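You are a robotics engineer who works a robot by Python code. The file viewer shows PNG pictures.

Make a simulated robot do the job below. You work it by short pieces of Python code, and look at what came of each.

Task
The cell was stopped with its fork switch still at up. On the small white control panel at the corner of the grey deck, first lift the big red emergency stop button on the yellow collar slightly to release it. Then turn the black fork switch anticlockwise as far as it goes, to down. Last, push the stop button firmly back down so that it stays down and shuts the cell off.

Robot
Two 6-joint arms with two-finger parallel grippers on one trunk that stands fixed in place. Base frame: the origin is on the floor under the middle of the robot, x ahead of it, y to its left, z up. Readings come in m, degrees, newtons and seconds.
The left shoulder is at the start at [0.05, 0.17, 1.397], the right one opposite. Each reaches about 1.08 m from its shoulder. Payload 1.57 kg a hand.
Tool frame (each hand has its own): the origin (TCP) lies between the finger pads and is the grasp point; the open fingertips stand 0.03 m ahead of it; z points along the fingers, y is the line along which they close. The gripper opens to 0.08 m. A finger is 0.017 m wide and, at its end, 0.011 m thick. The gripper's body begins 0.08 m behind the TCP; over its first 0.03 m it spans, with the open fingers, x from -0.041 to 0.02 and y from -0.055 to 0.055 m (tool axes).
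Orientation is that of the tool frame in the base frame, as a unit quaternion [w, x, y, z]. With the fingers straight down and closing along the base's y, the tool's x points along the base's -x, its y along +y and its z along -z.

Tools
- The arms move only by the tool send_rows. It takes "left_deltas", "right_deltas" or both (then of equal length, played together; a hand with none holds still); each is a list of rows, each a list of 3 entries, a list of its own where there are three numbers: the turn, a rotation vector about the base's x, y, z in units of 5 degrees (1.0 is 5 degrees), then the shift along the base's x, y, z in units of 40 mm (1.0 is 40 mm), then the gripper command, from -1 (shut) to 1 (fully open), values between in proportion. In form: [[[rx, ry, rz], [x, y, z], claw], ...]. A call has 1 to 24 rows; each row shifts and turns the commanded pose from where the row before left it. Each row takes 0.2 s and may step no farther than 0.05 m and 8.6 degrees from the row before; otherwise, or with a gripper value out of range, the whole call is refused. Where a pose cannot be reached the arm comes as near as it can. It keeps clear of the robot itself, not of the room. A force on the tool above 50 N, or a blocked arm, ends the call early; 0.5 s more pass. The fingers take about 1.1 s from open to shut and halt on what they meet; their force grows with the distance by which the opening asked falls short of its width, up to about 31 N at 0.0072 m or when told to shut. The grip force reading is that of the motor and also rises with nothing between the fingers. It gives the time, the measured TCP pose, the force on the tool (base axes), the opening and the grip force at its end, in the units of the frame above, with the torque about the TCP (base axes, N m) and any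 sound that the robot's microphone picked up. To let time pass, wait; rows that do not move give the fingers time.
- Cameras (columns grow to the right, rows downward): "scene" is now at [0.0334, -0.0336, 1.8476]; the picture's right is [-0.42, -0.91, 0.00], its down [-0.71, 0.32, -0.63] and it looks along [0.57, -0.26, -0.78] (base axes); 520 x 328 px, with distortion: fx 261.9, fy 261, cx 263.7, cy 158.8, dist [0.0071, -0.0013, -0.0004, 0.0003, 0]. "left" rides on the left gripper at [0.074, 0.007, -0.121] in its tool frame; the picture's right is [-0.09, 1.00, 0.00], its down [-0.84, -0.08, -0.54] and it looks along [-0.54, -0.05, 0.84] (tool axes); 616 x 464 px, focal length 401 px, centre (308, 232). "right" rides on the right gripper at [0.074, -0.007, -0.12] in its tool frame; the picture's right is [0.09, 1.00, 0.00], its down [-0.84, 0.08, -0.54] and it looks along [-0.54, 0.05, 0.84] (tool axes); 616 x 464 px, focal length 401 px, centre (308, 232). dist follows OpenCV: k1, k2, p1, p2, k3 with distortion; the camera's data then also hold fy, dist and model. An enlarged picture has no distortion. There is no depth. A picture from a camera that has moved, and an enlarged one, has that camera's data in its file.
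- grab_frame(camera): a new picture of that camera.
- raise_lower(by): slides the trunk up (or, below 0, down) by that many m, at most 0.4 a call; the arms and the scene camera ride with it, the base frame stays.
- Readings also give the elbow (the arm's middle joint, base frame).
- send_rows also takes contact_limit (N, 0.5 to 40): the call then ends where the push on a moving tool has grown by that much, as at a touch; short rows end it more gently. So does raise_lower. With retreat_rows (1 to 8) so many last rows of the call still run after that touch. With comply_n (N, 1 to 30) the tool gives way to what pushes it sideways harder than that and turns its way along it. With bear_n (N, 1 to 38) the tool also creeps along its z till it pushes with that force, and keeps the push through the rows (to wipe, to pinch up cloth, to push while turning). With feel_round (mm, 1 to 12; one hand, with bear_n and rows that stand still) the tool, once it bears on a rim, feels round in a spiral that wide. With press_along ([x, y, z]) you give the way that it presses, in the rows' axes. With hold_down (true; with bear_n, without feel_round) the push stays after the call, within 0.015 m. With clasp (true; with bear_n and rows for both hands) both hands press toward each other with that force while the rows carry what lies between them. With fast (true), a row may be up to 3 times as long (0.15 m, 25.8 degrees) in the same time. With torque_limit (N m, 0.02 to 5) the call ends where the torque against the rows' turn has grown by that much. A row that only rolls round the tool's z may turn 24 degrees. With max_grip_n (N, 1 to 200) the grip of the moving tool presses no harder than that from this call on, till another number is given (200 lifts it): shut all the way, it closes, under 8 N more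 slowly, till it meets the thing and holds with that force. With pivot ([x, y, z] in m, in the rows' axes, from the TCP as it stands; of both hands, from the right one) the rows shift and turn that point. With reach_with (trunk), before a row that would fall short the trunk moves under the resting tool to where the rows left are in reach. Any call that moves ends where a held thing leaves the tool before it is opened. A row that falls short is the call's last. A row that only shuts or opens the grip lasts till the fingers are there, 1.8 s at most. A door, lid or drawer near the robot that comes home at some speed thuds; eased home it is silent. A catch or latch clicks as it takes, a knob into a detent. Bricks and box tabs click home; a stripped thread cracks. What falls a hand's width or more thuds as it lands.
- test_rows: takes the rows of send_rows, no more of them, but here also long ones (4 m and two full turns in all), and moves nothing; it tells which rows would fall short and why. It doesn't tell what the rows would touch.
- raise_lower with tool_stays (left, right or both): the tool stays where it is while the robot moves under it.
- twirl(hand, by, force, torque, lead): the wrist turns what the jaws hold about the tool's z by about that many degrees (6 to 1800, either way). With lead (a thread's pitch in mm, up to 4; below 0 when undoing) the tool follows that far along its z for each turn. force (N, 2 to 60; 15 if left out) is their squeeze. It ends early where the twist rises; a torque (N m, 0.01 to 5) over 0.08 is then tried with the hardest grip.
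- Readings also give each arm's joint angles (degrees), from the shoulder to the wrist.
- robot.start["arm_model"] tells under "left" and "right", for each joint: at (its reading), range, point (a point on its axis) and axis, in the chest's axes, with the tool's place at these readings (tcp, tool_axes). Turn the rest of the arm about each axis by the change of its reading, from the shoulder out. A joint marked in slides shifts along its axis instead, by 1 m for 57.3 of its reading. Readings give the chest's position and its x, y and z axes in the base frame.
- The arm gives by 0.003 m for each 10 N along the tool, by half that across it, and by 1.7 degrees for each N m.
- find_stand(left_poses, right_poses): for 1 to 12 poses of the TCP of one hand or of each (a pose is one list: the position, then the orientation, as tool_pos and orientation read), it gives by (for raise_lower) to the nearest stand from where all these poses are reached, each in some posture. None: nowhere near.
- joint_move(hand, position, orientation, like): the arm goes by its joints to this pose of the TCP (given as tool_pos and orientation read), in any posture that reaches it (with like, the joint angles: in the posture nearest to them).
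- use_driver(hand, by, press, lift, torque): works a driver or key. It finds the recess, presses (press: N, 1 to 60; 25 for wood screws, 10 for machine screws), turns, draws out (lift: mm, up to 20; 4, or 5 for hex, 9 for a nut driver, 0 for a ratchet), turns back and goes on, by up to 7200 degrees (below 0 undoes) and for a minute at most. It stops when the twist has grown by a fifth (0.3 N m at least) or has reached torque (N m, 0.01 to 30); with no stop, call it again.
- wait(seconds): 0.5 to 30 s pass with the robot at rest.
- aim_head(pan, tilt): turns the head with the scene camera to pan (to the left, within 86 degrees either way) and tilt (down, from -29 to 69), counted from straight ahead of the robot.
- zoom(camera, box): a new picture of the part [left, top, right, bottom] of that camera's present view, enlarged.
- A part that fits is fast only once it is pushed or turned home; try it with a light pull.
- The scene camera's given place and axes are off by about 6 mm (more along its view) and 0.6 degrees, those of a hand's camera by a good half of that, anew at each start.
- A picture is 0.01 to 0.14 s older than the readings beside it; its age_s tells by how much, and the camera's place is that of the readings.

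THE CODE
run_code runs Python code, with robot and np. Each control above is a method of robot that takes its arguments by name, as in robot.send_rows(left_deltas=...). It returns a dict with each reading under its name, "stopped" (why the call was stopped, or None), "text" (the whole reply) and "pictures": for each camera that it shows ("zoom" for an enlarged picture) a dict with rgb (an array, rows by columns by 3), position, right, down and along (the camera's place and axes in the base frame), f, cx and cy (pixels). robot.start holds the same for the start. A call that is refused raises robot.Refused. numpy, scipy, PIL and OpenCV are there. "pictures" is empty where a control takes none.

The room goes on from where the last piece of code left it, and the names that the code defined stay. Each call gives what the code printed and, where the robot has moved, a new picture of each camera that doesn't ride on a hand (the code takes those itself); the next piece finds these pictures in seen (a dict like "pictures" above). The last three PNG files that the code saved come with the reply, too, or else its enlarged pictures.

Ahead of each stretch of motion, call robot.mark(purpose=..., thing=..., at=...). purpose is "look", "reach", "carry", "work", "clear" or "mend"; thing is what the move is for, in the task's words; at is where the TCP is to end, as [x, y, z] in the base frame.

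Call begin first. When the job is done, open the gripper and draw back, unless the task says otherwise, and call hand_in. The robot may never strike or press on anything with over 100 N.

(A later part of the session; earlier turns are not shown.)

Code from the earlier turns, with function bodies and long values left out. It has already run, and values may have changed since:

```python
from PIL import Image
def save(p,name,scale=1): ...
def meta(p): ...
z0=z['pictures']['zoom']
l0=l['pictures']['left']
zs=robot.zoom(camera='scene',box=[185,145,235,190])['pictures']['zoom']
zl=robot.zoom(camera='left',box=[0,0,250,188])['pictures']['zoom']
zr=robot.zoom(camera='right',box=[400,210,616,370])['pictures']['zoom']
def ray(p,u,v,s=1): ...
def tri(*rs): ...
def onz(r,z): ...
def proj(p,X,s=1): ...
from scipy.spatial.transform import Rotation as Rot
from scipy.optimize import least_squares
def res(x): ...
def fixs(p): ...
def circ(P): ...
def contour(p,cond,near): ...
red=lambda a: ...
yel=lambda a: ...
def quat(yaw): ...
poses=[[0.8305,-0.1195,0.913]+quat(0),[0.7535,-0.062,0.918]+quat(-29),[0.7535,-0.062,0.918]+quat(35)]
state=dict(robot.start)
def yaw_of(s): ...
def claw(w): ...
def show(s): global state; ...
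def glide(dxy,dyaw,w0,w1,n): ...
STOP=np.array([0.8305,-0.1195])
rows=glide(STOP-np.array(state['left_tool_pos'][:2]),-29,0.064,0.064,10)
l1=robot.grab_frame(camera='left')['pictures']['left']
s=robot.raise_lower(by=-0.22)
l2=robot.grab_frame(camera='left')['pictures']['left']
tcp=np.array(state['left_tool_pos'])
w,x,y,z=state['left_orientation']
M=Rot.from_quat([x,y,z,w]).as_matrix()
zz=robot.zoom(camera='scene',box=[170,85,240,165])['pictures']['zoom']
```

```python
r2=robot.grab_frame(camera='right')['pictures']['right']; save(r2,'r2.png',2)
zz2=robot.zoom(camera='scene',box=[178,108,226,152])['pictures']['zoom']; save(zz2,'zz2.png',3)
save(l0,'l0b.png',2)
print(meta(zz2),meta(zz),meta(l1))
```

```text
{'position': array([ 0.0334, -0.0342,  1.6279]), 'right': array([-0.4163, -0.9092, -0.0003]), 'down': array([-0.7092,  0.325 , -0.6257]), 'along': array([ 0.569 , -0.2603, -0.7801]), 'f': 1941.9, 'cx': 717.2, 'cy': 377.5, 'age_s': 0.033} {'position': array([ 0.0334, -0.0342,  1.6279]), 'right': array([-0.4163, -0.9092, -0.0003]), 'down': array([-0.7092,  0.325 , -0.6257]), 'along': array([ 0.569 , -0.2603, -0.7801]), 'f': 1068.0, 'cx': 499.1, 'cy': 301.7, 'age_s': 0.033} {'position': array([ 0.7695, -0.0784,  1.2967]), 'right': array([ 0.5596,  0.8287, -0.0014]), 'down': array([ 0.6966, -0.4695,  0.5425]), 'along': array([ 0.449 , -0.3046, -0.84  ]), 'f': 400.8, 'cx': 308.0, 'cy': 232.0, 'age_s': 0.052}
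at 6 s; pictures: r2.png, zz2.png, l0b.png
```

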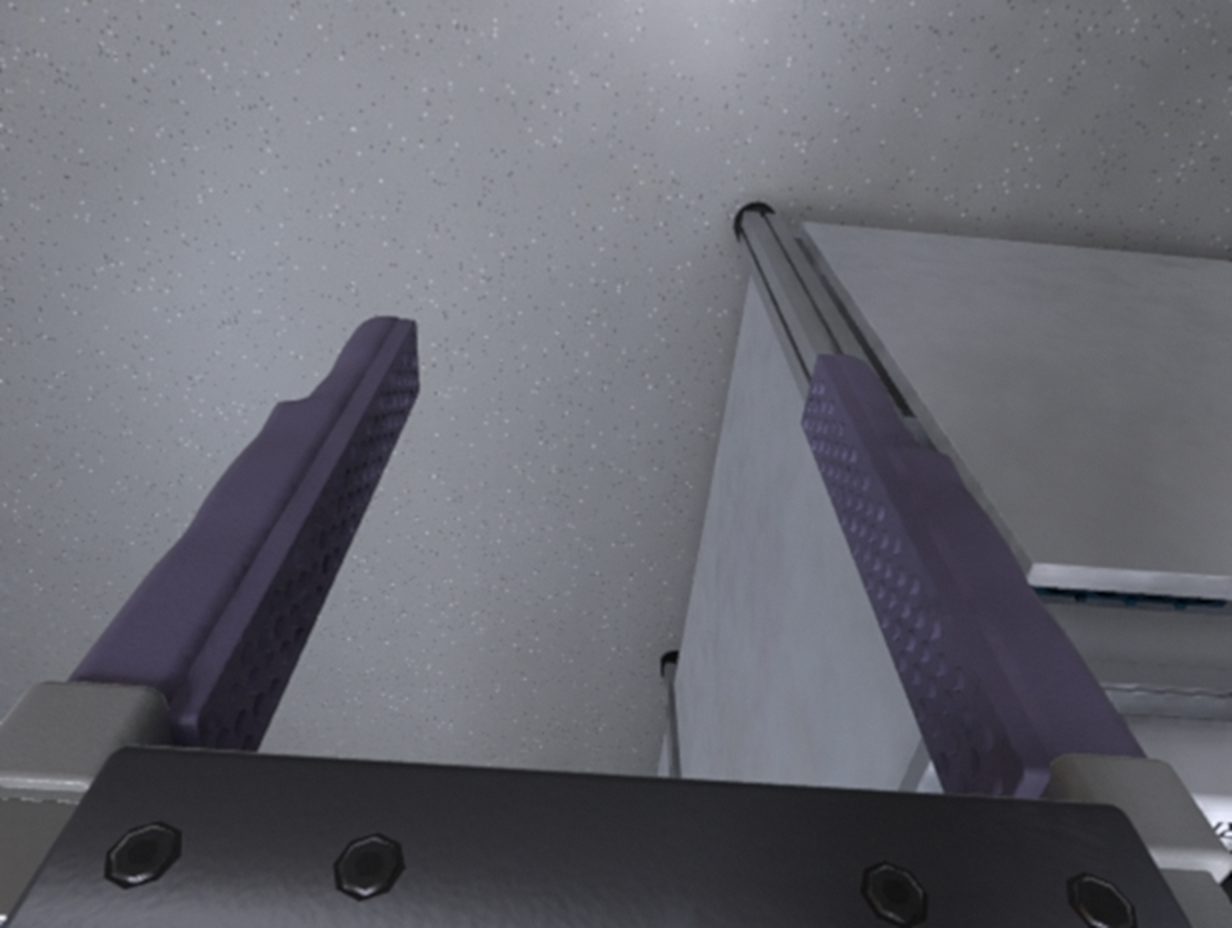

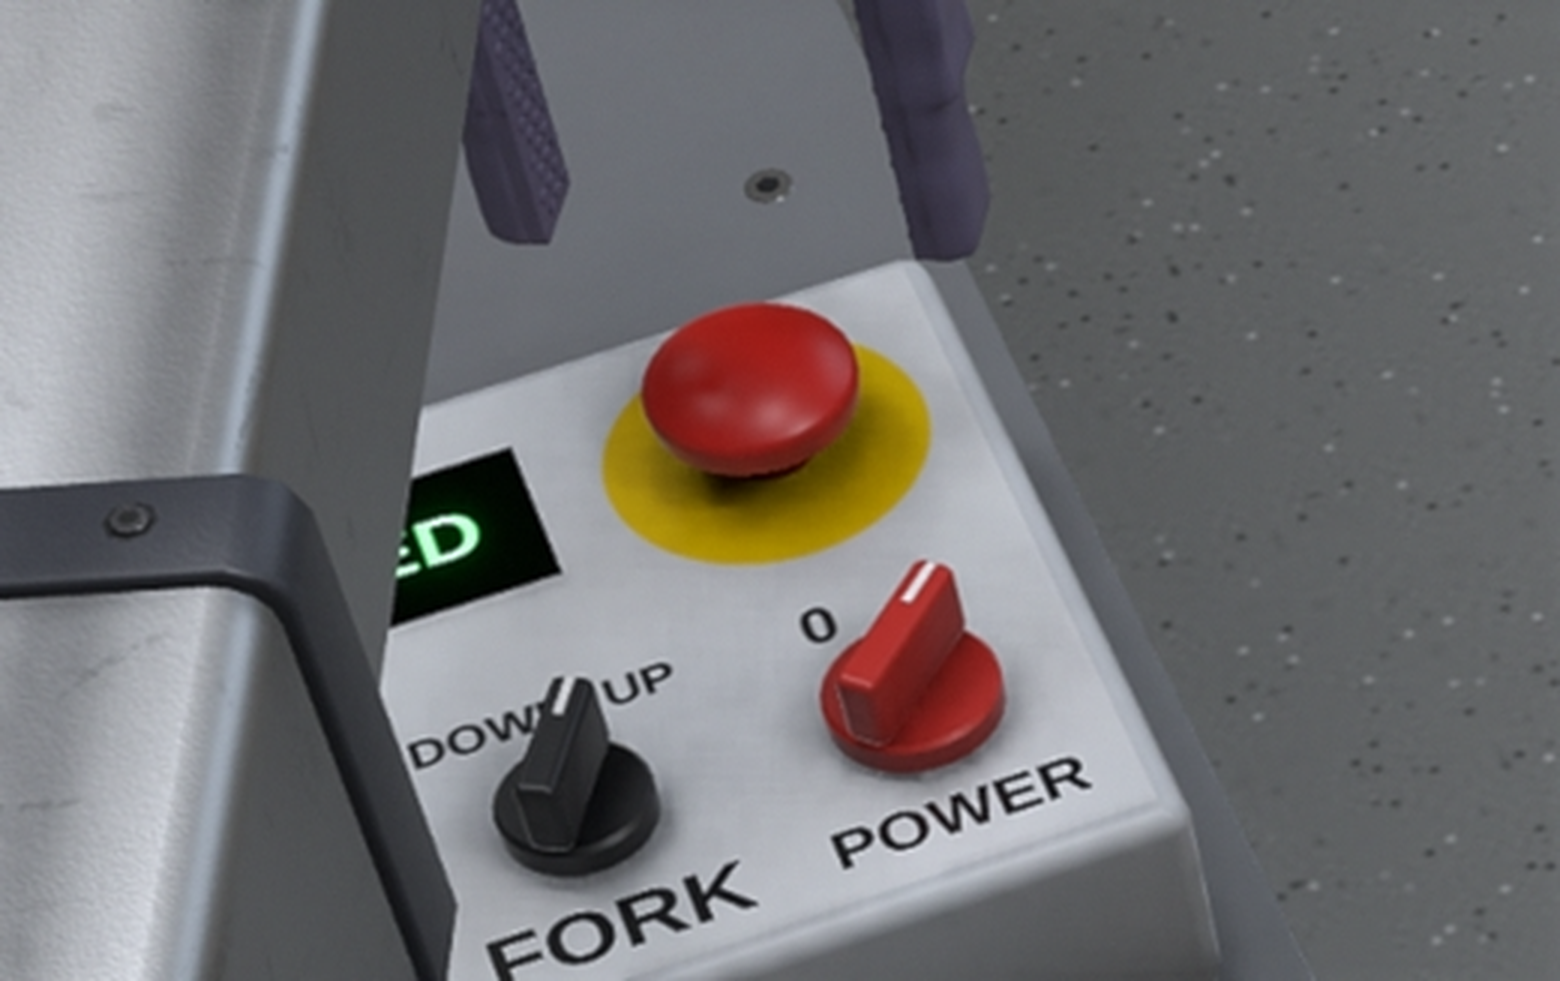

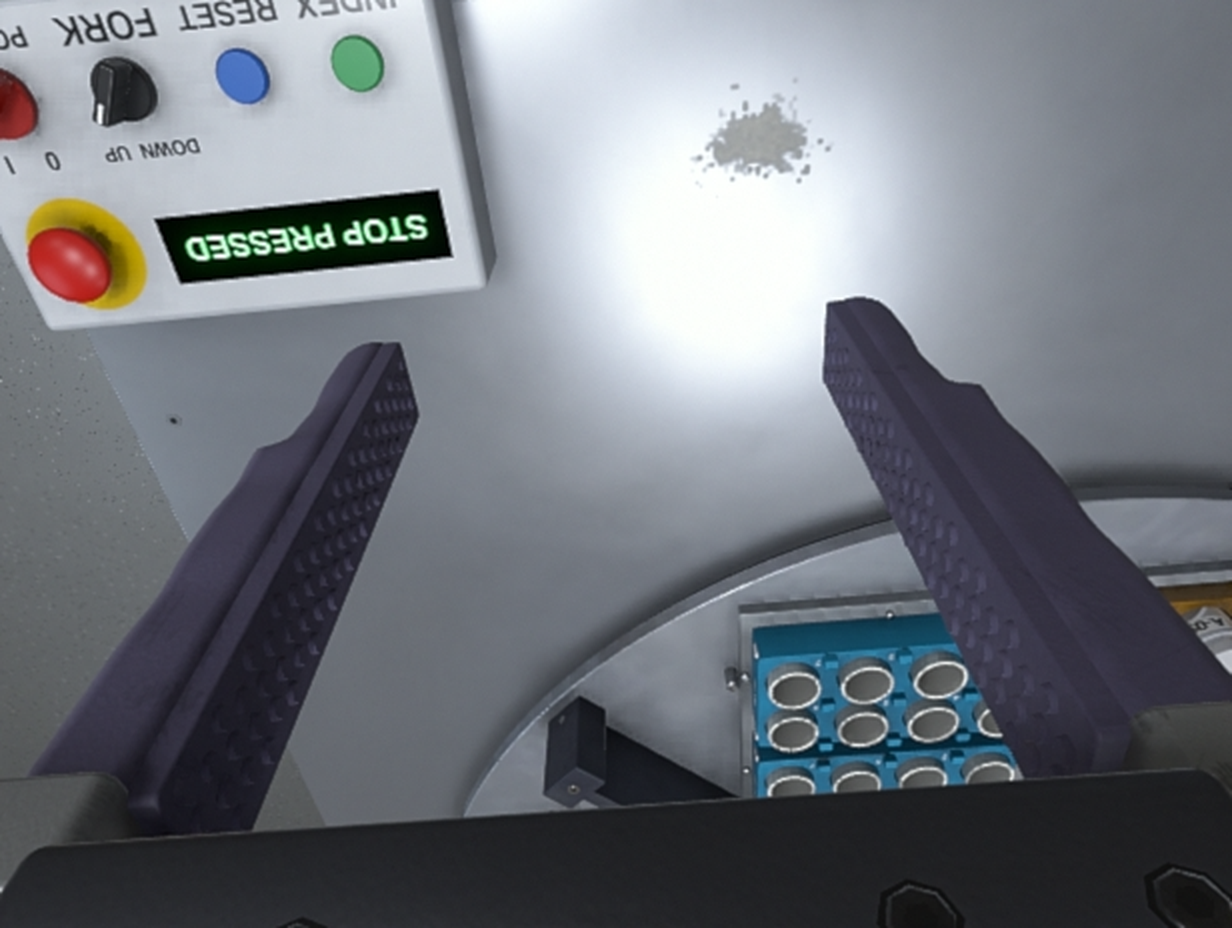

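```python
views={'zs':(zs,'s',2),'z0':(z0,'s',1),'zl':(zl,'l',2),'l0':(l0,'l',2),'zr':(zr,'r',2),'l1':(l1,'l',2),'l2':(l2,'l',2),'zz2':(zz2,'s',3)}
obs={
'green':{'zs':(76,582),'zl':(877,158),'zr':(1069,438)},
'blue':{'zs':(251,519),'zl':(593,190),'zr':(847,421)},
'dispNL':{'z0':(134,184),'zl':(1082,466),'zr':(1043,617)},
'dispFL':{'z0':(126,159.5),'zl':(1117,634),'zr':(982,713)},
'dispNR':{'zs':(414,308),'zl':(379,538),'l1':(684,29),'l2':(758,104),'zz2':(562,573)},
'dispFR':{'zs':(384,231),'zl':(444,701),'l1':(722,97),'l2':(828,232),'zz2':(512,447)},
'screw':{'zs':(516,40),'l0':(174,420),'zr':(33,789),'l1':(700,309),'l2':(755,521),'zz2':(767,185)},
'zero':{'zs':(559,341),'zl':(130,397),'l1':(574,16),'l2':(540,81),'zz2':(818,625)},
'one':{'zl':(24,408),'l1':(535,46),'l2':(464,139)},
'stop':{'zs':(520,201),'zl':(171,653),'l1':(625,120),'l2':(641,281),'zz2':(750,389)},
'mfar':{'zs':(425,386),'zl':(244,305),'zz2':(571,679)},
'mnear':{'zs':(419,408),'zl':(248,258),'zz2':(557,713)},
'tail':{'zs':(408,455),'zl':(261,156),'zz2':(535,789)},
'pfar':{'zs':(624,315),'l2':(397,80),'zz2':(929,564)},
'pnear':{'zs':(613,338),'l2':(398,23),'zz2':(909,599)},
'fLn':{'l2':(784,307),'zz2':(550,243)},
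'fLf':{'l2':(783,380),'zz2':(570,183)},
'fRn':{'l2':(441,339),'zz2':(916,258)},
}
tcp2=tcp.copy(); M2=M.copy()
def corr(p,c):
    B=np.c_[p['right'],p['down'],p['along']]; B2=B@Rot.from_rotvec(c[:3]).as_matrix()
    q=dict(p); q['position']=p['position']+B@c[3:6]; q['right'],q['down'],q['along']=B2.T; q['f']=p['f']*(1+c[6]); return q
flat=['dispNL','dispFL','dispNR','dispFR','zero','one']
def bundle(fs=0.01,finger=True,verbose=True):
    names=list(obs)
    X0=np.array([tri(*[ray(views[v][0],*q,views[v][2]) for v,q in obs[n].items()])[0] for n in names])
    def rs(x):
        C={'s':x[:7],'l':x[7:14],'r':x[14:21]}; X=dict(zip(names,x[21:].reshape(-1,3))); out=[]
        V={k:corr(p,C[c]) for k,(p,c,s) in views.items()}
        for n in names:
            for v,q in obs[n].items():
                sg=max(1.0,views[v][0]['f']*views[v][2]*(0.0005 if views[v][1]=='s' else 0.0012))
                out+=list((np.array(proj(V[v],X[n],views[v][2]))-q)/sg)
        for c,k in(('s',1),('l',.6),('r',.6)):
            out+=list(C[c]/np.array([.008*k,.008*k,.008*k,.004*k,.004*k,.010*k,fs]))
        zf=np.array([X[n][2] for n in flat]); out+=list((zf-zf.mean())/0.0005)
        if finger:
            a,b,c=[M2.T@(X[n]-tcp2) for n in('fLn','fLf','fRn')]
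            out+=[(a[0]+b[0])/0.002,(a[1]+c[1])/0.001,(a[2]-c[2])/0.001,(a[2]-b[2])/0.001,(a[0]-c[0])/0.001]
        return np.array(out)
    so=least_squares(rs,np.r_[np.zeros(21),X0.ravel()],x_scale=0.01)
    x=so.x; C={'s':x[:7],'l':x[7:14],'r':x[14:21]}; X=dict(zip(names,x[21:].reshape(-1,3)))
    if verbose:
        print('cost',so.cost,len(so.fun),np.abs(so.fun).max()); print(C)
        for n in names: print(n,X[n], M2.T@(X[n]-tcp2) if n[0]=='f' else '')
    return C,X
C,X=bundle(0.0001); C,X=bundle(0.015)
```

```text
cost 16.287436548011357 156 2.2277550718538164
{'s': array([-0.0072, -0.0064,  0.0062,  0.0003,  0.0003, -0.0104, -0.    ]), 'l': array([ 0.004 ,  0.0107,  0.0071, -0.0006,  0.0018,  0.0083,  0.    ]), 'r': array([0.0012, 0.0007, 0.0001, 0.0002, 0.0001, 0.0023, 0.    ])}
green [0.7579 0.0543 0.8764] 
blue [ 0.7581 -0.0005  0.8763] 
dispNL [0.8185 0.0797 0.8721] 
dispFL [0.8539 0.0799 0.872 ] 
dispNR [ 0.8188 -0.0697  0.872 ] 
dispFR [ 0.8542 -0.0695  0.8721] 
screw [ 0.9603 -0.1393  0.8219] 
zero [ 0.7867 -0.1082  0.8719] 
one [ 0.7866 -0.1303  0.872 ] 
stop [ 0.8337 -0.1124  0.8877] 
mfar [ 0.7693 -0.0633  0.8956] 
mnear [ 0.7616 -0.059   0.8961] 
tail [ 0.7461 -0.0505  0.8954] 
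pfar [ 0.7693 -0.1283  0.8955] 
pnear [ 0.7621 -0.1215  0.8956] 
fLn [ 0.8398 -0.0862  0.9288] [0.0074 0.0327 0.0278]
fLf [ 0.8532 -0.0934  0.9289] [-0.0078  0.0328  0.0276]
fRn [ 0.8085 -0.1434  0.9287] [ 0.0072 -0.0325  0.028 ]
cost 15.542287394754762 156 2.2005585003618937
{'s': array([-0.0075, -0.0054,  0.0058, -0.0008,  0.0002, -0.0043, -0.0058]), 'l': array([ 0.0049,  0.0106,  0.007 , -0.0007,  0.0018,  0.0074,  0.003 ]), 'r': array([ 0.0011,  0.0011, -0.0003,  0.0003, -0.    ,  0.0008,  0.0034])}
green [0.7576 0.0544 0.8764] 
blue [ 0.7578 -0.0005  0.8763] 
dispNL [0.8182 0.0797 0.872 ] 
dispFL [0.8536 0.0799 0.872 ] 
dispNR [ 0.8185 -0.0695  0.872 ] 
dispFR [ 0.854  -0.0694  0.872 ] 
screw [ 0.96   -0.1391  0.8218] 
zero [ 0.7864 -0.1081  0.8719] 
one [ 0.7863 -0.1302  0.872 ] 
stop [ 0.8335 -0.1123  0.8877] 
mfar [ 0.769  -0.0633  0.8956] 
mnear [ 0.7613 -0.0589  0.8961] 
tail [ 0.7458 -0.0505  0.8954] 
pfar [ 0.7689 -0.1281  0.8956] 
pnear [ 0.7617 -0.1214  0.8957] 
fLn [ 0.8397 -0.086   0.9286] [0.0076 0.0328 0.028 ]
fLf [ 0.8531 -0.0933  0.9286] [-0.0077  0.0329  0.0279]
fRn [ 0.8083 -0.1433  0.9286] [ 0.0075 -0.0326  0.028 ]
at 6 s; pictures: none, as the robot has not moved
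```

```python
STOP=np.array([0.8336,-0.1123])
robot.mark(purpose='reach',thing='red emergency stop button',at=[0.8336,-0.1123,0.907])
s=robot.send_rows(left_deltas=glide(STOP-np.array(state['left_tool_pos'][:2]),0,0.058,0.058,2)); show(s)
s=robot.raise_lower(by=0.907-s['left_tool_pos'][2],contact_limit=6); show(s)
l3=robot.grab_frame(camera='left')['pictures']['left']; save(l3,'l3.png',2)
zz3=robot.zoom(camera='scene',box=[176,98,226,146])['pictures']['zoom']; save(zz3,'zz3.png',3)
```

```text
stopped None | t 7.9 pos [0.8339, -0.1135, 0.9565] yaw -28.8 F [-0.4, -0.4, -0.6] T [-0.04, 0.01, -0.02] w 0.058 gf 0.1 {}
stopped None | t 11.6 pos [0.8348, -0.1128, 0.9063] yaw -28.8 F [-0.2, -1.2, -1.2] T [0.0, 0.02, -0.01] w 0.058 gf 0.0 {}
at 12 s; pictures: scene, l3.png, zz3.png
```

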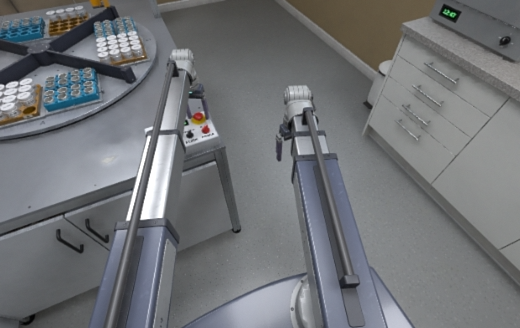

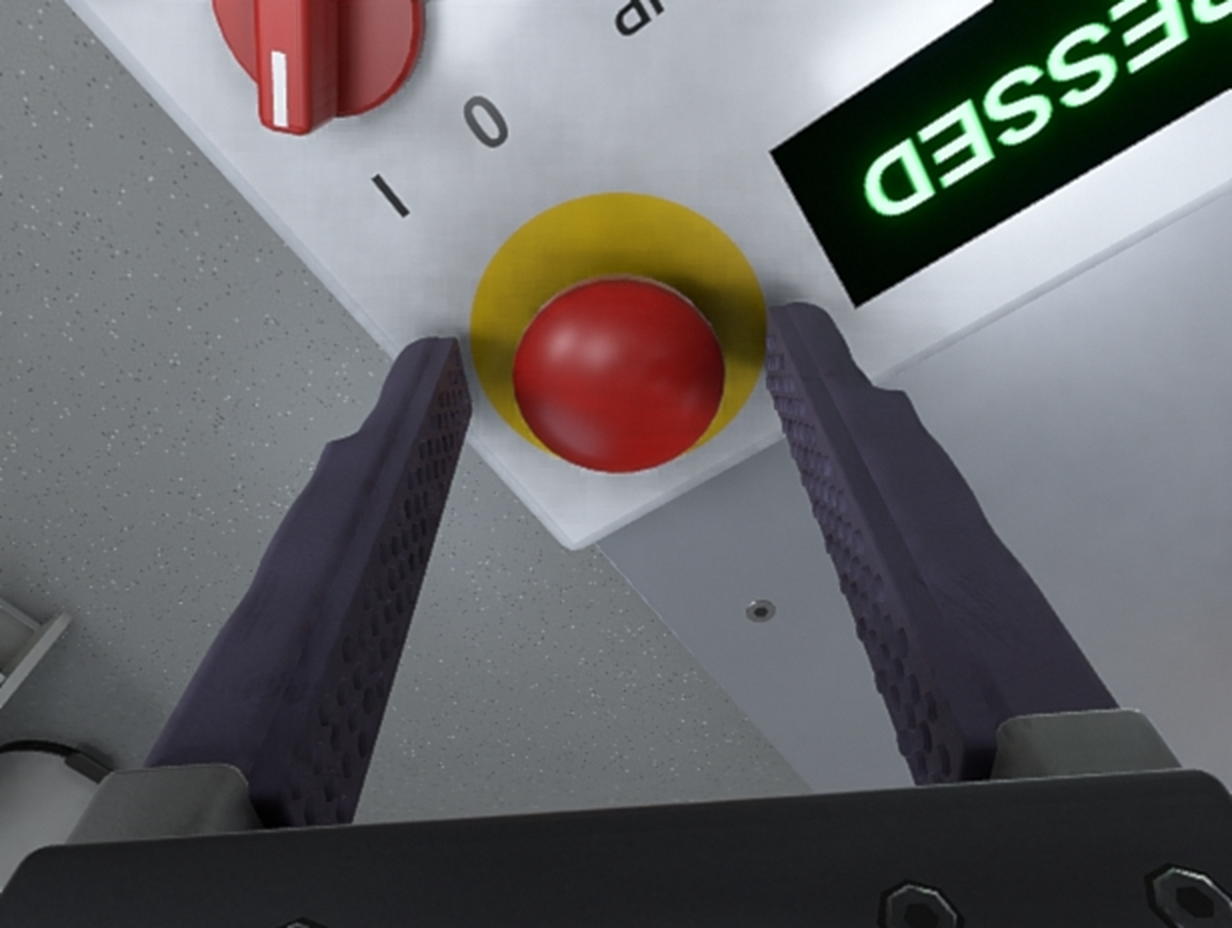

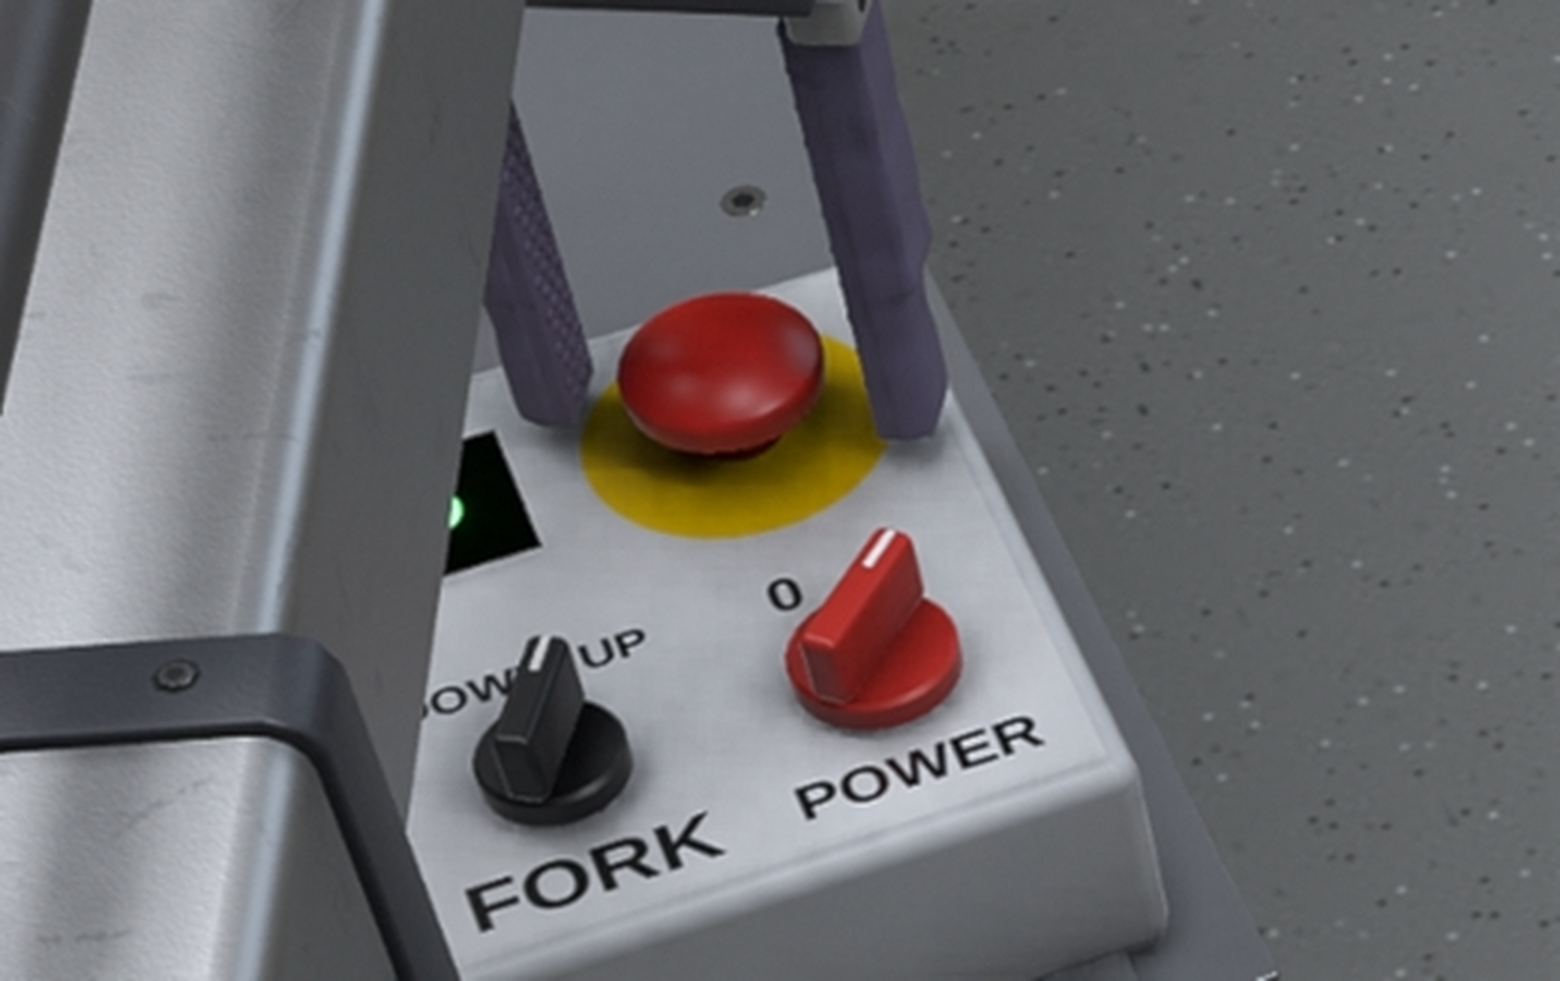

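```python
s=robot.send_rows(left_deltas=[[[0,0,0],[0,0,0],-1]]); show(s)
robot.mark(purpose='work',thing='red emergency stop button',at=[0.834,-0.1125,0.915])
s=robot.raise_lower(by=0.009,contact_limit=25); show(s); print(s['text'])
l4=robot.grab_frame(camera='left')['pictures']['left']; save(l4,'l4.png',2)
zz4=robot.zoom(camera='scene',box=[176,98,226,146])['pictures']['zoom']; save(zz4,'zz4.png',3)
```

```text
stopped None | t 12.9 pos [0.8337, -0.1137, 0.9064] yaw -28.8 F [1.2, 0.5, 1.3] T [-0.03, -0.02, 0.27] w 0.0386 gf 30.2 {}
stopped the force on the tool changed by as much as was asked; the commanded pose is now the measured one | t 14.3 pos [0.8348, -0.1123, 0.9123] yaw -28.7 F [0.0, 0.5, -19.6] T [0.01, 0.04, 0.0] w 0.0386 gf 30.8 {'heard': 'click'}
time: 14.3
left_tool_pos: [0.8348, -0.1123, 0.9123]
left_orientation: [-0.004, 0.248, 0.969, 0.002]
left_ft_force: [0.0, 0.5, -19.6]
left_ft_torque: [0.01, 0.04, 0.0]
left_grip_width: 0.0386
left_grip_force: 30.8
left_joint angles: [-19.9, 0.0, 11.6, 13.2, -0.1, -90.3, -8.9]
left_elbow: [0.7383, -0.0791, 1.1342]
right_tool_pos: [0.5123, -0.3501, 0.9133]
right_orientation: [-0.001, 0.0, 1.0, 0.001]
right_ft_force: [0.1, 0.1, 0.7]
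right_ft_torque: [0.05, -0.02, 0.02]
right_grip_width: 0.0798
right_grip_force: 0.0
right_joint angles: [21.2, 0.0, 3.0, 2.4, 0.0, -90.0, -21.2]
right_elbow: [0.4186, -0.3125, 1.1337]
trunk travel left (down, up): [-0.64, 0.33]
chest position: [0.0031, -0.0009, 1.1337]
chest axes: [[1.0, 0.0, -0.0023], [0.0, 1.0, 0.0008], [0.0023, -0.0008, 1.0]]
head pan, tilt: [-24.6, 51.2]
heard: click
stopped: the force on the tool changed by as much as was asked; the commanded pose is now the measured one
at 14 s; pictures: scene, l4.png, zz4.png
```

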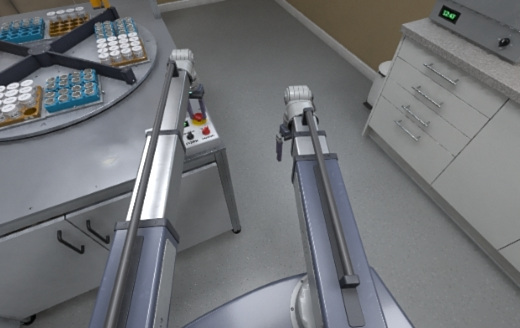

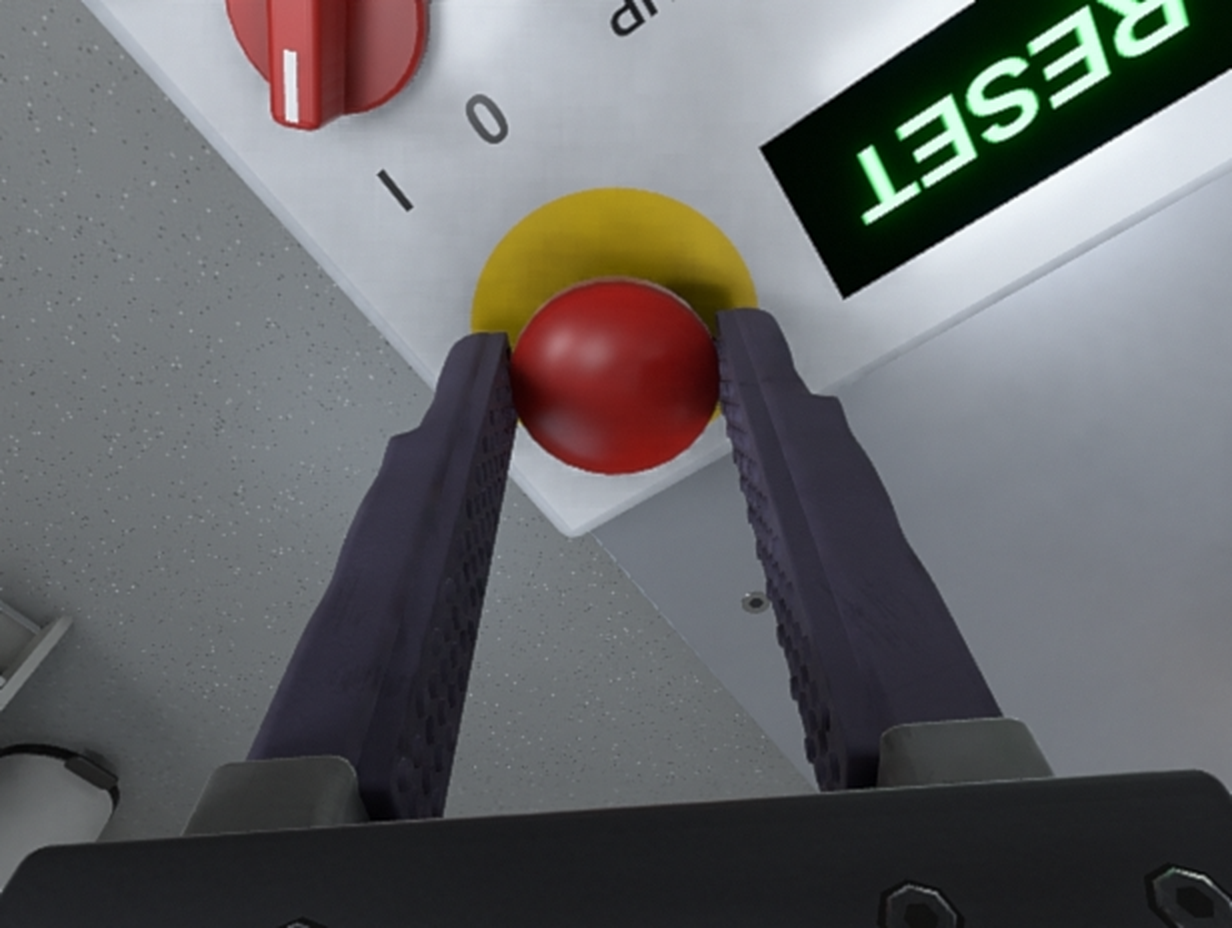

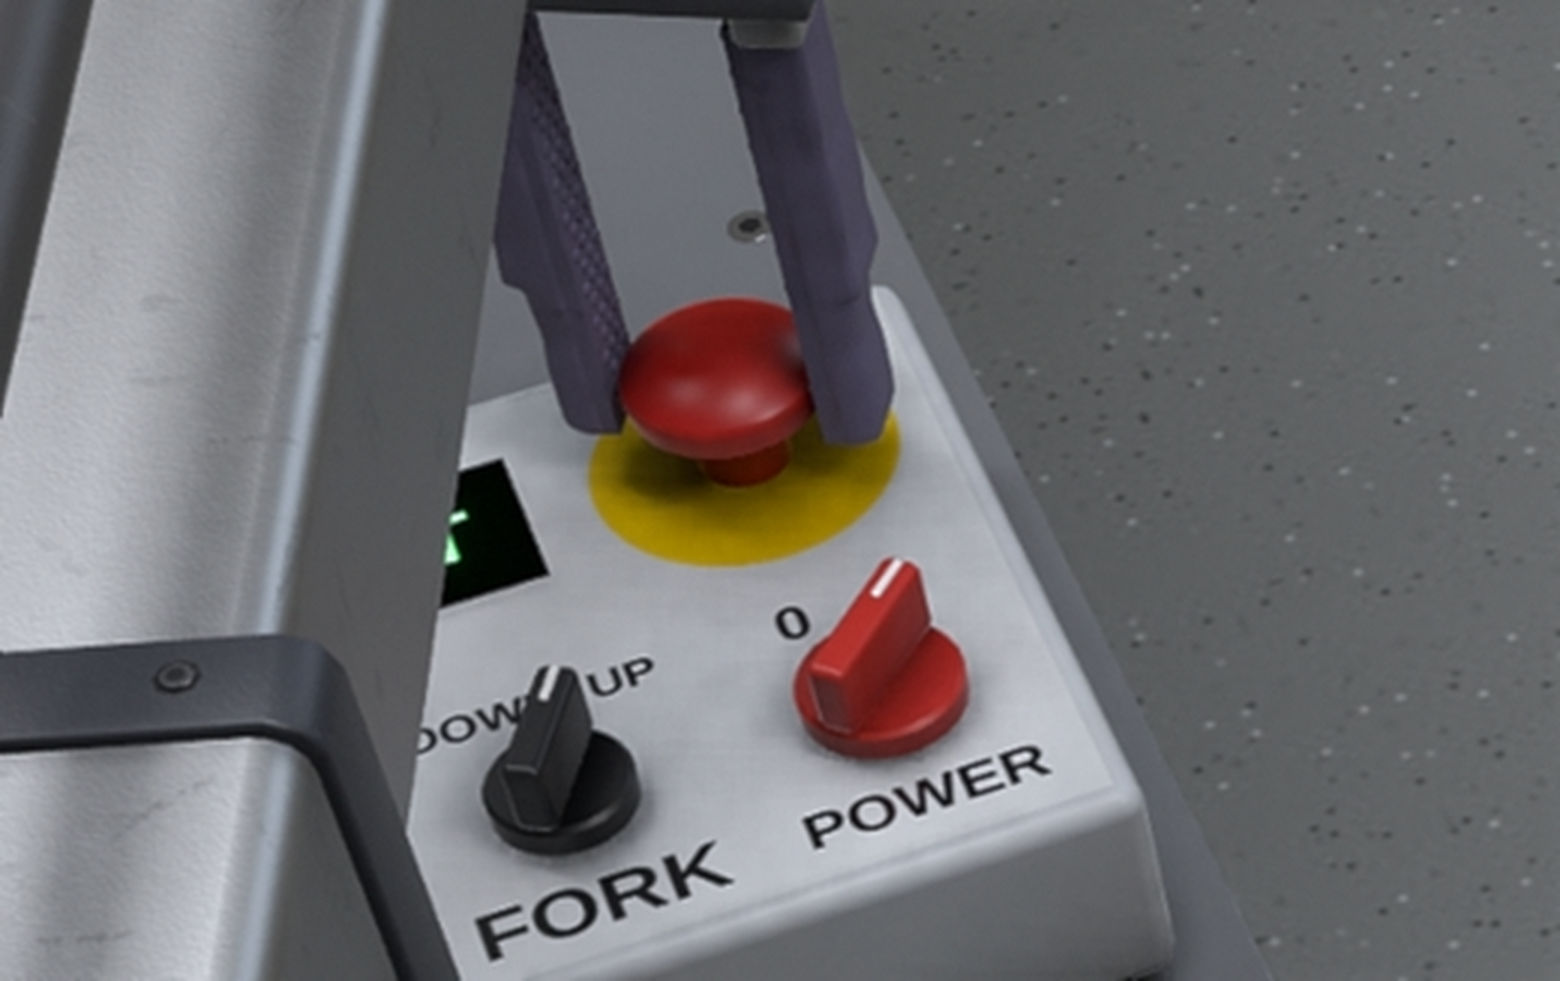

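```python
views['l3']=(l3,'l',2); views['zz3']=(zz3,'s',3)
for n,q in dict(dispNR=(769,152),dispFR=(857,307),screw=(761,611),zero=(486,121),one=(391,195),stop=(619,373),pfar=(281,126),pnear=(279,52)).items(): obs[n]['l3']=q
for n,q in dict(dispNR=(542,545),dispFR=(495,431),screw=(743,200),zero=(785,594),stop=(721,373),pfar=(889,531),pnear=(869,565),mfar=(547,638),mnear=(533,669),tail=(512,739)).items(): obs[n]['zz3']=q
C,X=bundle(0.01)
zsC=corr(zs,C['s']); zlC=corr(zl,C['l']); zz3C=corr(zz3,C['s']); zz2C=corr(zz2,C['s'])
print('disc top centre',tri(ray(zz3C,552,754,3),ray(zz2C,576,800,3),ray(zsC,428,451,2),ray(zlC,299,221,2)))
d=X['mfar']-X['tail']; print('bar dir',np.degrees(np.arctan2(d[1],d[0])),'mid',(X['mfar']+X['tail'])/2)
from PIL import ImageDraw
def overlay(p,pc,name,sc,circles):
    im=Image.fromarray(p['rgb']).resize((p['rgb'].shape[1]*sc,p['rgb'].shape[0]*sc),Image.LANCZOS); dr=ImageDraw.Draw(im)
    for c,r,col in circles:
        for a in np.linspace(0,2*np.pi,40):
            u,v=proj(pc,np.array(c)+[r*np.cos(a),r*np.sin(a),0],sc); dr.ellipse([u-1,v-1,u+1,v+1],fill=col)
    im.save(name)
cs=[((0.7578,-0.0571,0.877),0.014,'cyan'),((0.7578,-0.0571,0.896),0.014,'yellow')]
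overlay(zz3,zz3C,'o1.png',3,cs); overlay(zl,zlC,'o2.png',2,cs)
```

```text
cost 50.60456380542011 192 2.9080176832526377
{'s': array([-0.0094, -0.0068,  0.0042,  0.0004, -0.0021, -0.0043, -0.0032]), 'l': array([ 0.0079,  0.0098,  0.0047, -0.0005,  0.0018,  0.009 ,  0.0009]), 'r': array([ 0.0014,  0.0023, -0.0008,  0.0006, -0.    ,  0.0025,  0.0034])}
green [0.7568 0.0541 0.8765] 
blue [ 0.757  -0.0006  0.8765] 
dispNL [0.8172 0.0795 0.8721] 
dispFL [0.8524 0.0798 0.872 ] 
dispNR [ 0.8178 -0.0697  0.8721] 
dispFR [ 0.8531 -0.0693  0.8721] 
screw [ 0.9584 -0.1385  0.8221] 
zero [ 0.7858 -0.108   0.872 ] 
one [ 0.7858 -0.13    0.8722] 
stop [ 0.8327 -0.112   0.8874] 
mfar [ 0.7684 -0.0633  0.8955] 
mnear [ 0.7608 -0.059   0.8962] 
tail [ 0.7454 -0.0507  0.8956] 
pfar [ 0.7685 -0.128   0.896 ] 
pnear [ 0.7614 -0.1214  0.8957] 
fLn [ 0.8396 -0.0861  0.9278] [0.0077 0.0327 0.0288]
fLf [ 0.8529 -0.0933  0.9279] [-0.0075  0.0328  0.0286]
fRn [ 0.8084 -0.1433  0.9279] [ 0.0074 -0.0325  0.0288]
disc top centre (array([ 0.7571, -0.0573,  0.8782]), [0.1, 0.1, 0.0, 0.0])
bar dir -28.68175842037404 mid [ 0.7569 -0.057   0.8956]
at 14 s; pictures: o1.png, o2.png
```

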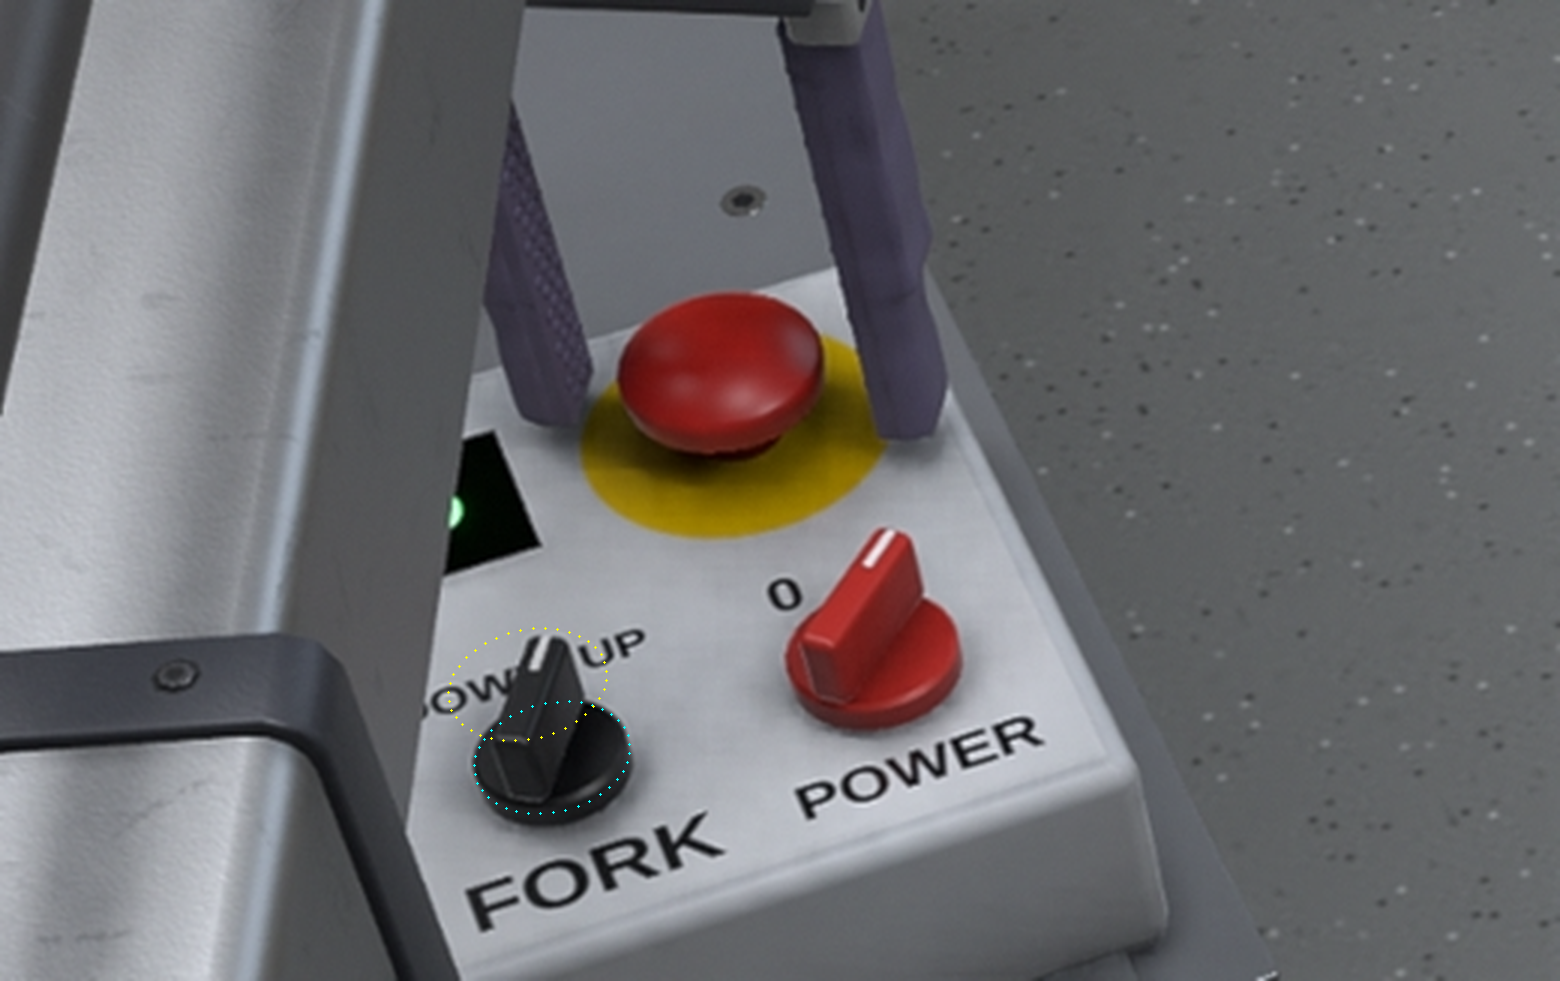

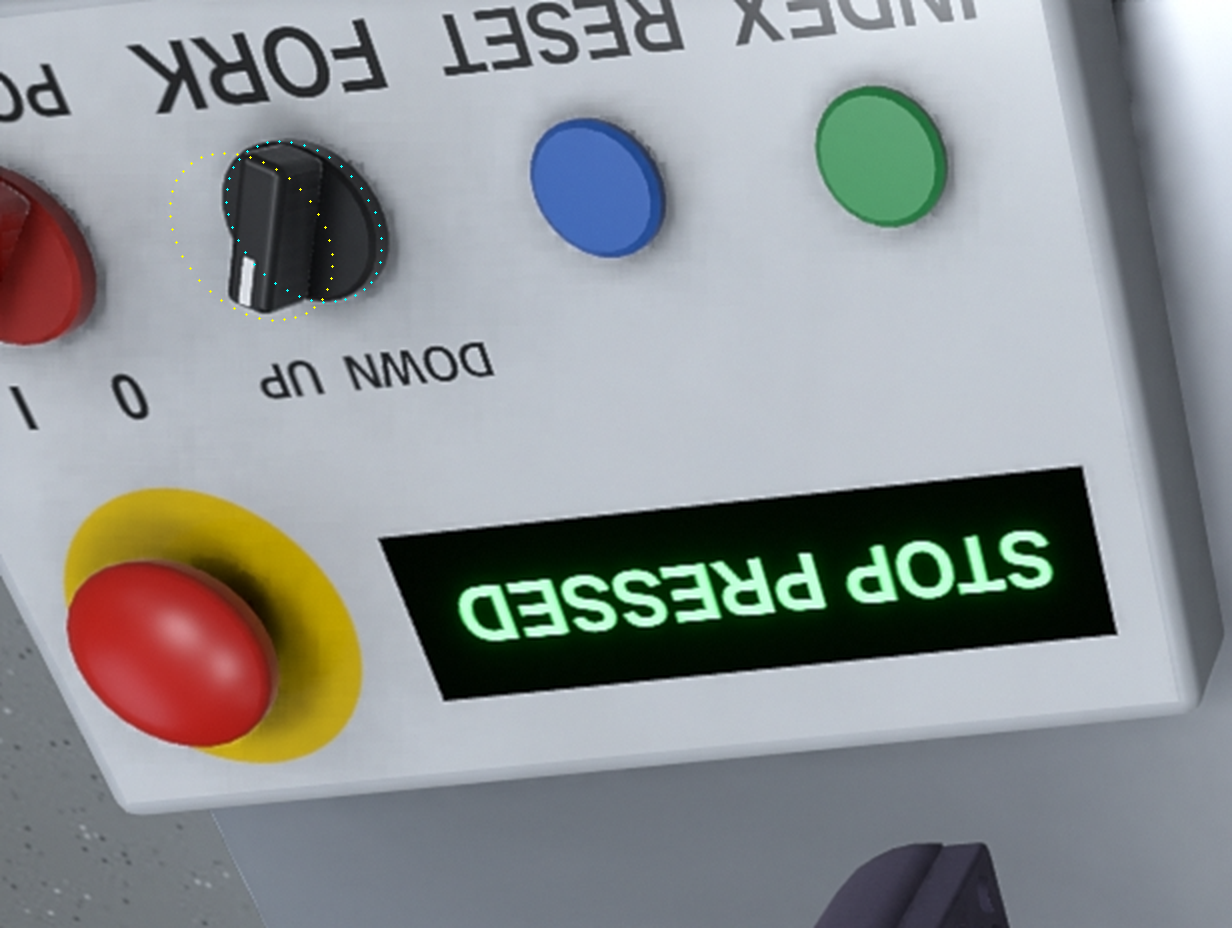

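```python
FORK=np.array([0.7573,-0.0572])
robot.mark(purpose='clear',thing='red emergency stop button',at=list(state['left_tool_pos']))
p0=np.array(state['left_tool_pos'][:2])
s=robot.send_rows(left_deltas=[[[0,0,0],[0,0,0],claw(0.050)]]); show(s)
assert s['left_grip_width']>0.047 and s['left_tool_pos'][2]>0.911
U=np.array([np.cos(np.radians(-29)),np.sin(np.radians(-29))]); V=np.array([-U[1],U[0]])
u0,v0=(p0-FORK)@U,(p0-FORK)@V; print(u0,v0)
way=[(u0,v0,.05),(u0-0.012,v0,.05),(u0-0.028,v0+0.003,.05),(0.048,-0.003,.036),(0.028,0,.028),(0.010,0,.024),(0,0,.024)]
rows=[]
for a,b in zip(way[:-1],way[1:]):
    d=(b[0]-a[0])*U+(b[1]-a[1])*V; rows.append([[0,0,0],[float(d[0]/0.04),float(d[1]/0.04),0],claw(b[2])])
robot.mark(purpose='reach',thing='black fork switch',at=[0.7573,-0.0572,0.913])
print(robot.test_rows(left_deltas=rows)['text'])
s=robot.send_rows(left_deltas=rows,contact_limit=6); show(s)
l5=robot.grab_frame(camera='left')['pictures']['left']; save(l5,'l5.png',2)
zz5=robot.zoom(camera='scene',box=[176,98,226,146])['pictures']['zoom']; save(zz5,'zz5.png',2)
```

```text
stopped None | t 15.6 pos [0.8328, -0.113, 0.9141] yaw -28.7 F [-1.0, -0.2, -0.4] T [0.02, -0.02, 0.0] w 0.0504 gf 0.1 {}
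0.09449603737887635 -0.010618800294289577
every row is in reach
stopped None | t 19.9 pos [0.7551, -0.0579, 0.9145] yaw -28.7 F [0.2, 0.3, 0.3] T [0.02, 0.03, 0.0] w 0.0243 gf 0.0 {}
at 20 s; pictures: scene, l5.png, zz5.png
```

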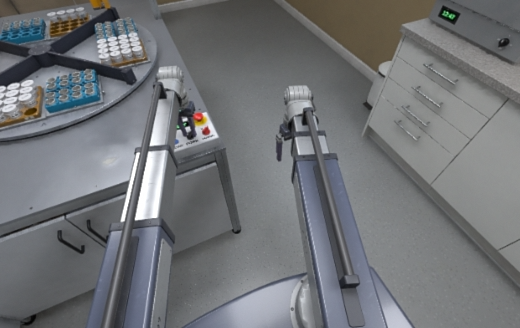

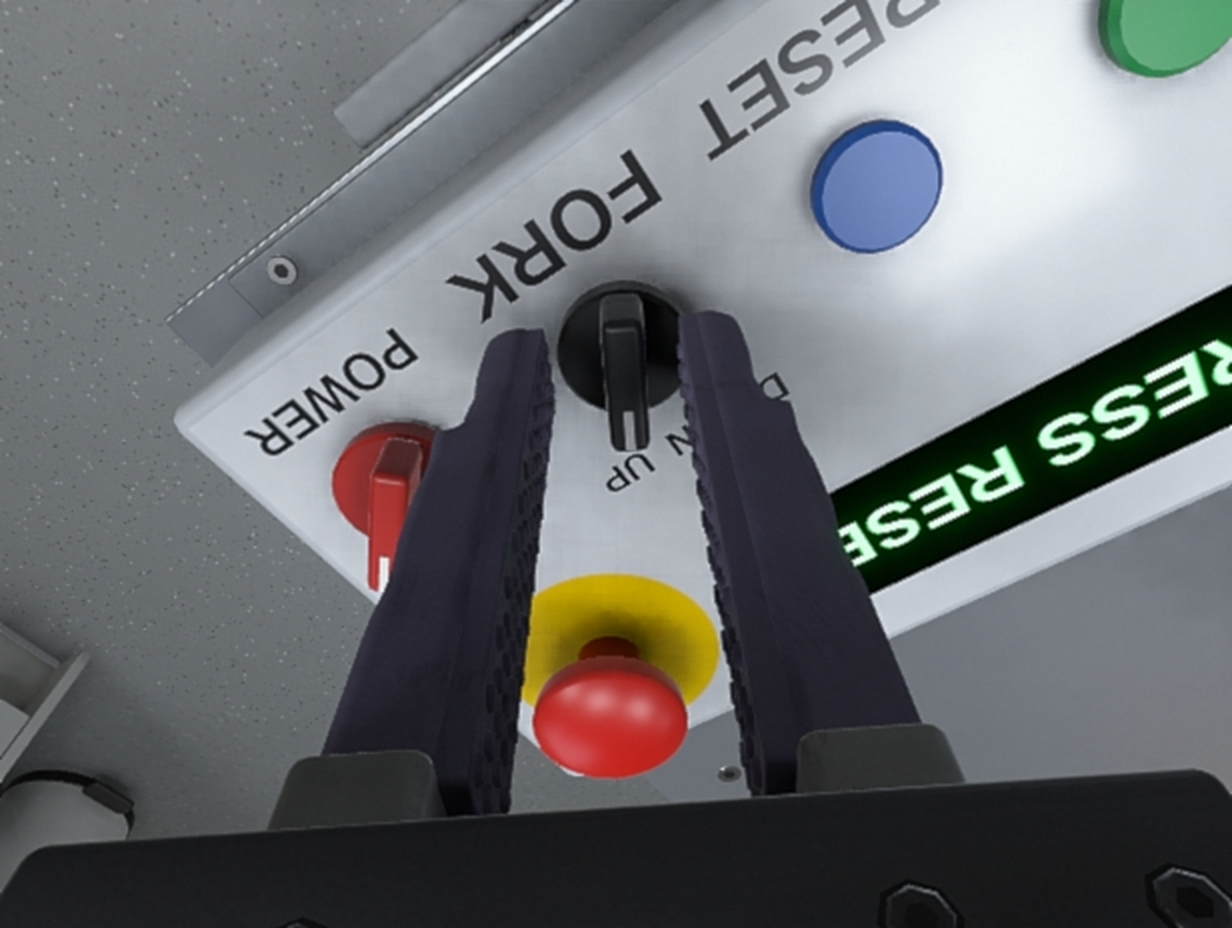

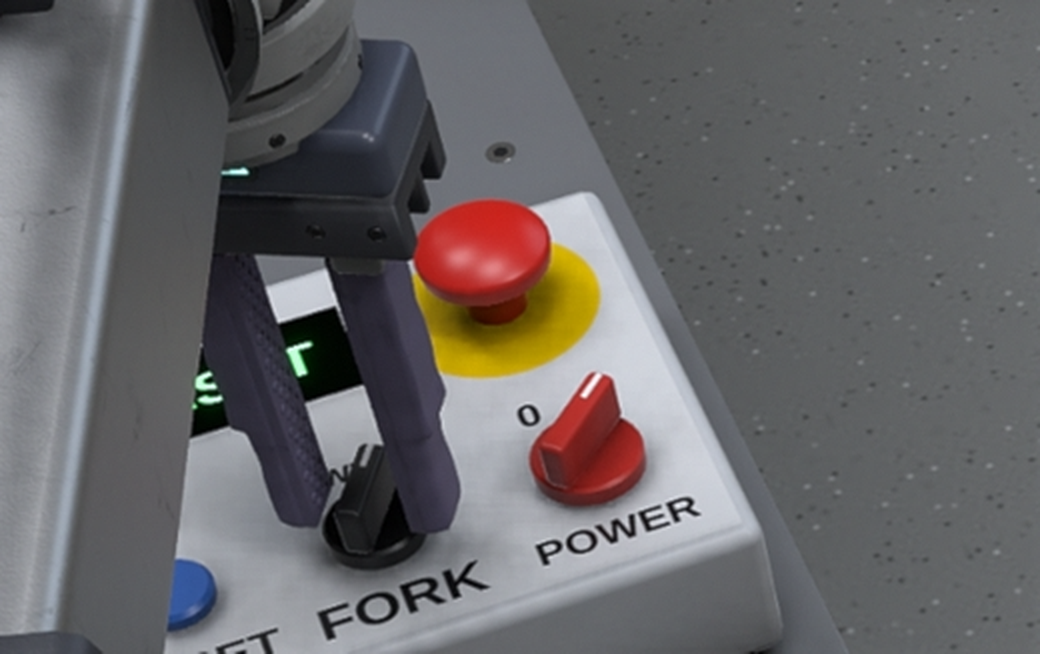

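```python
l5C=corr(l5,C['l']); t=np.array(state['left_tool_pos'])
a=onz(ray(l5C,630,448,2),0.896); b=onz(ray(l5C,624,324,2),0.896); print(a,b,(a+b)/2,(a+b)/2-t,np.degrees(np.arctan2(*(a-b)[[1,0]])))
P=np.array([onz(ray(l5C,*q,2),0.878) for q in((558,350),(565,378),(585,402),(608,411),(650,406),(672,391))]); print(circ(P))
for q in((544,330),(554,400),(680,316),(681,388)): 
    e=onz(ray(l5C,*q,2),t[2]-0.0285)-t; print(e[:2]@U,e[:2]@V)
```

```text
[ 0.7676 -0.0612  0.896 ] [ 0.7457 -0.048   0.896 ] [ 0.7567 -0.0546  0.896 ] [ 0.0016  0.0033 -0.0185] -31.030318797041005
(array([ 0.7577, -0.0558]), np.float64(0.013189743482408546), np.float64(0.0001066319539711149))
-0.009045025980206869 -0.011222595348637617
0.0059999766940068665 -0.011238429773089155
-0.009488429998258802 0.014663234631180496
0.005696012881511484 0.014202609949187994
at 20 s; pictures: none, as the robot has not moved
```

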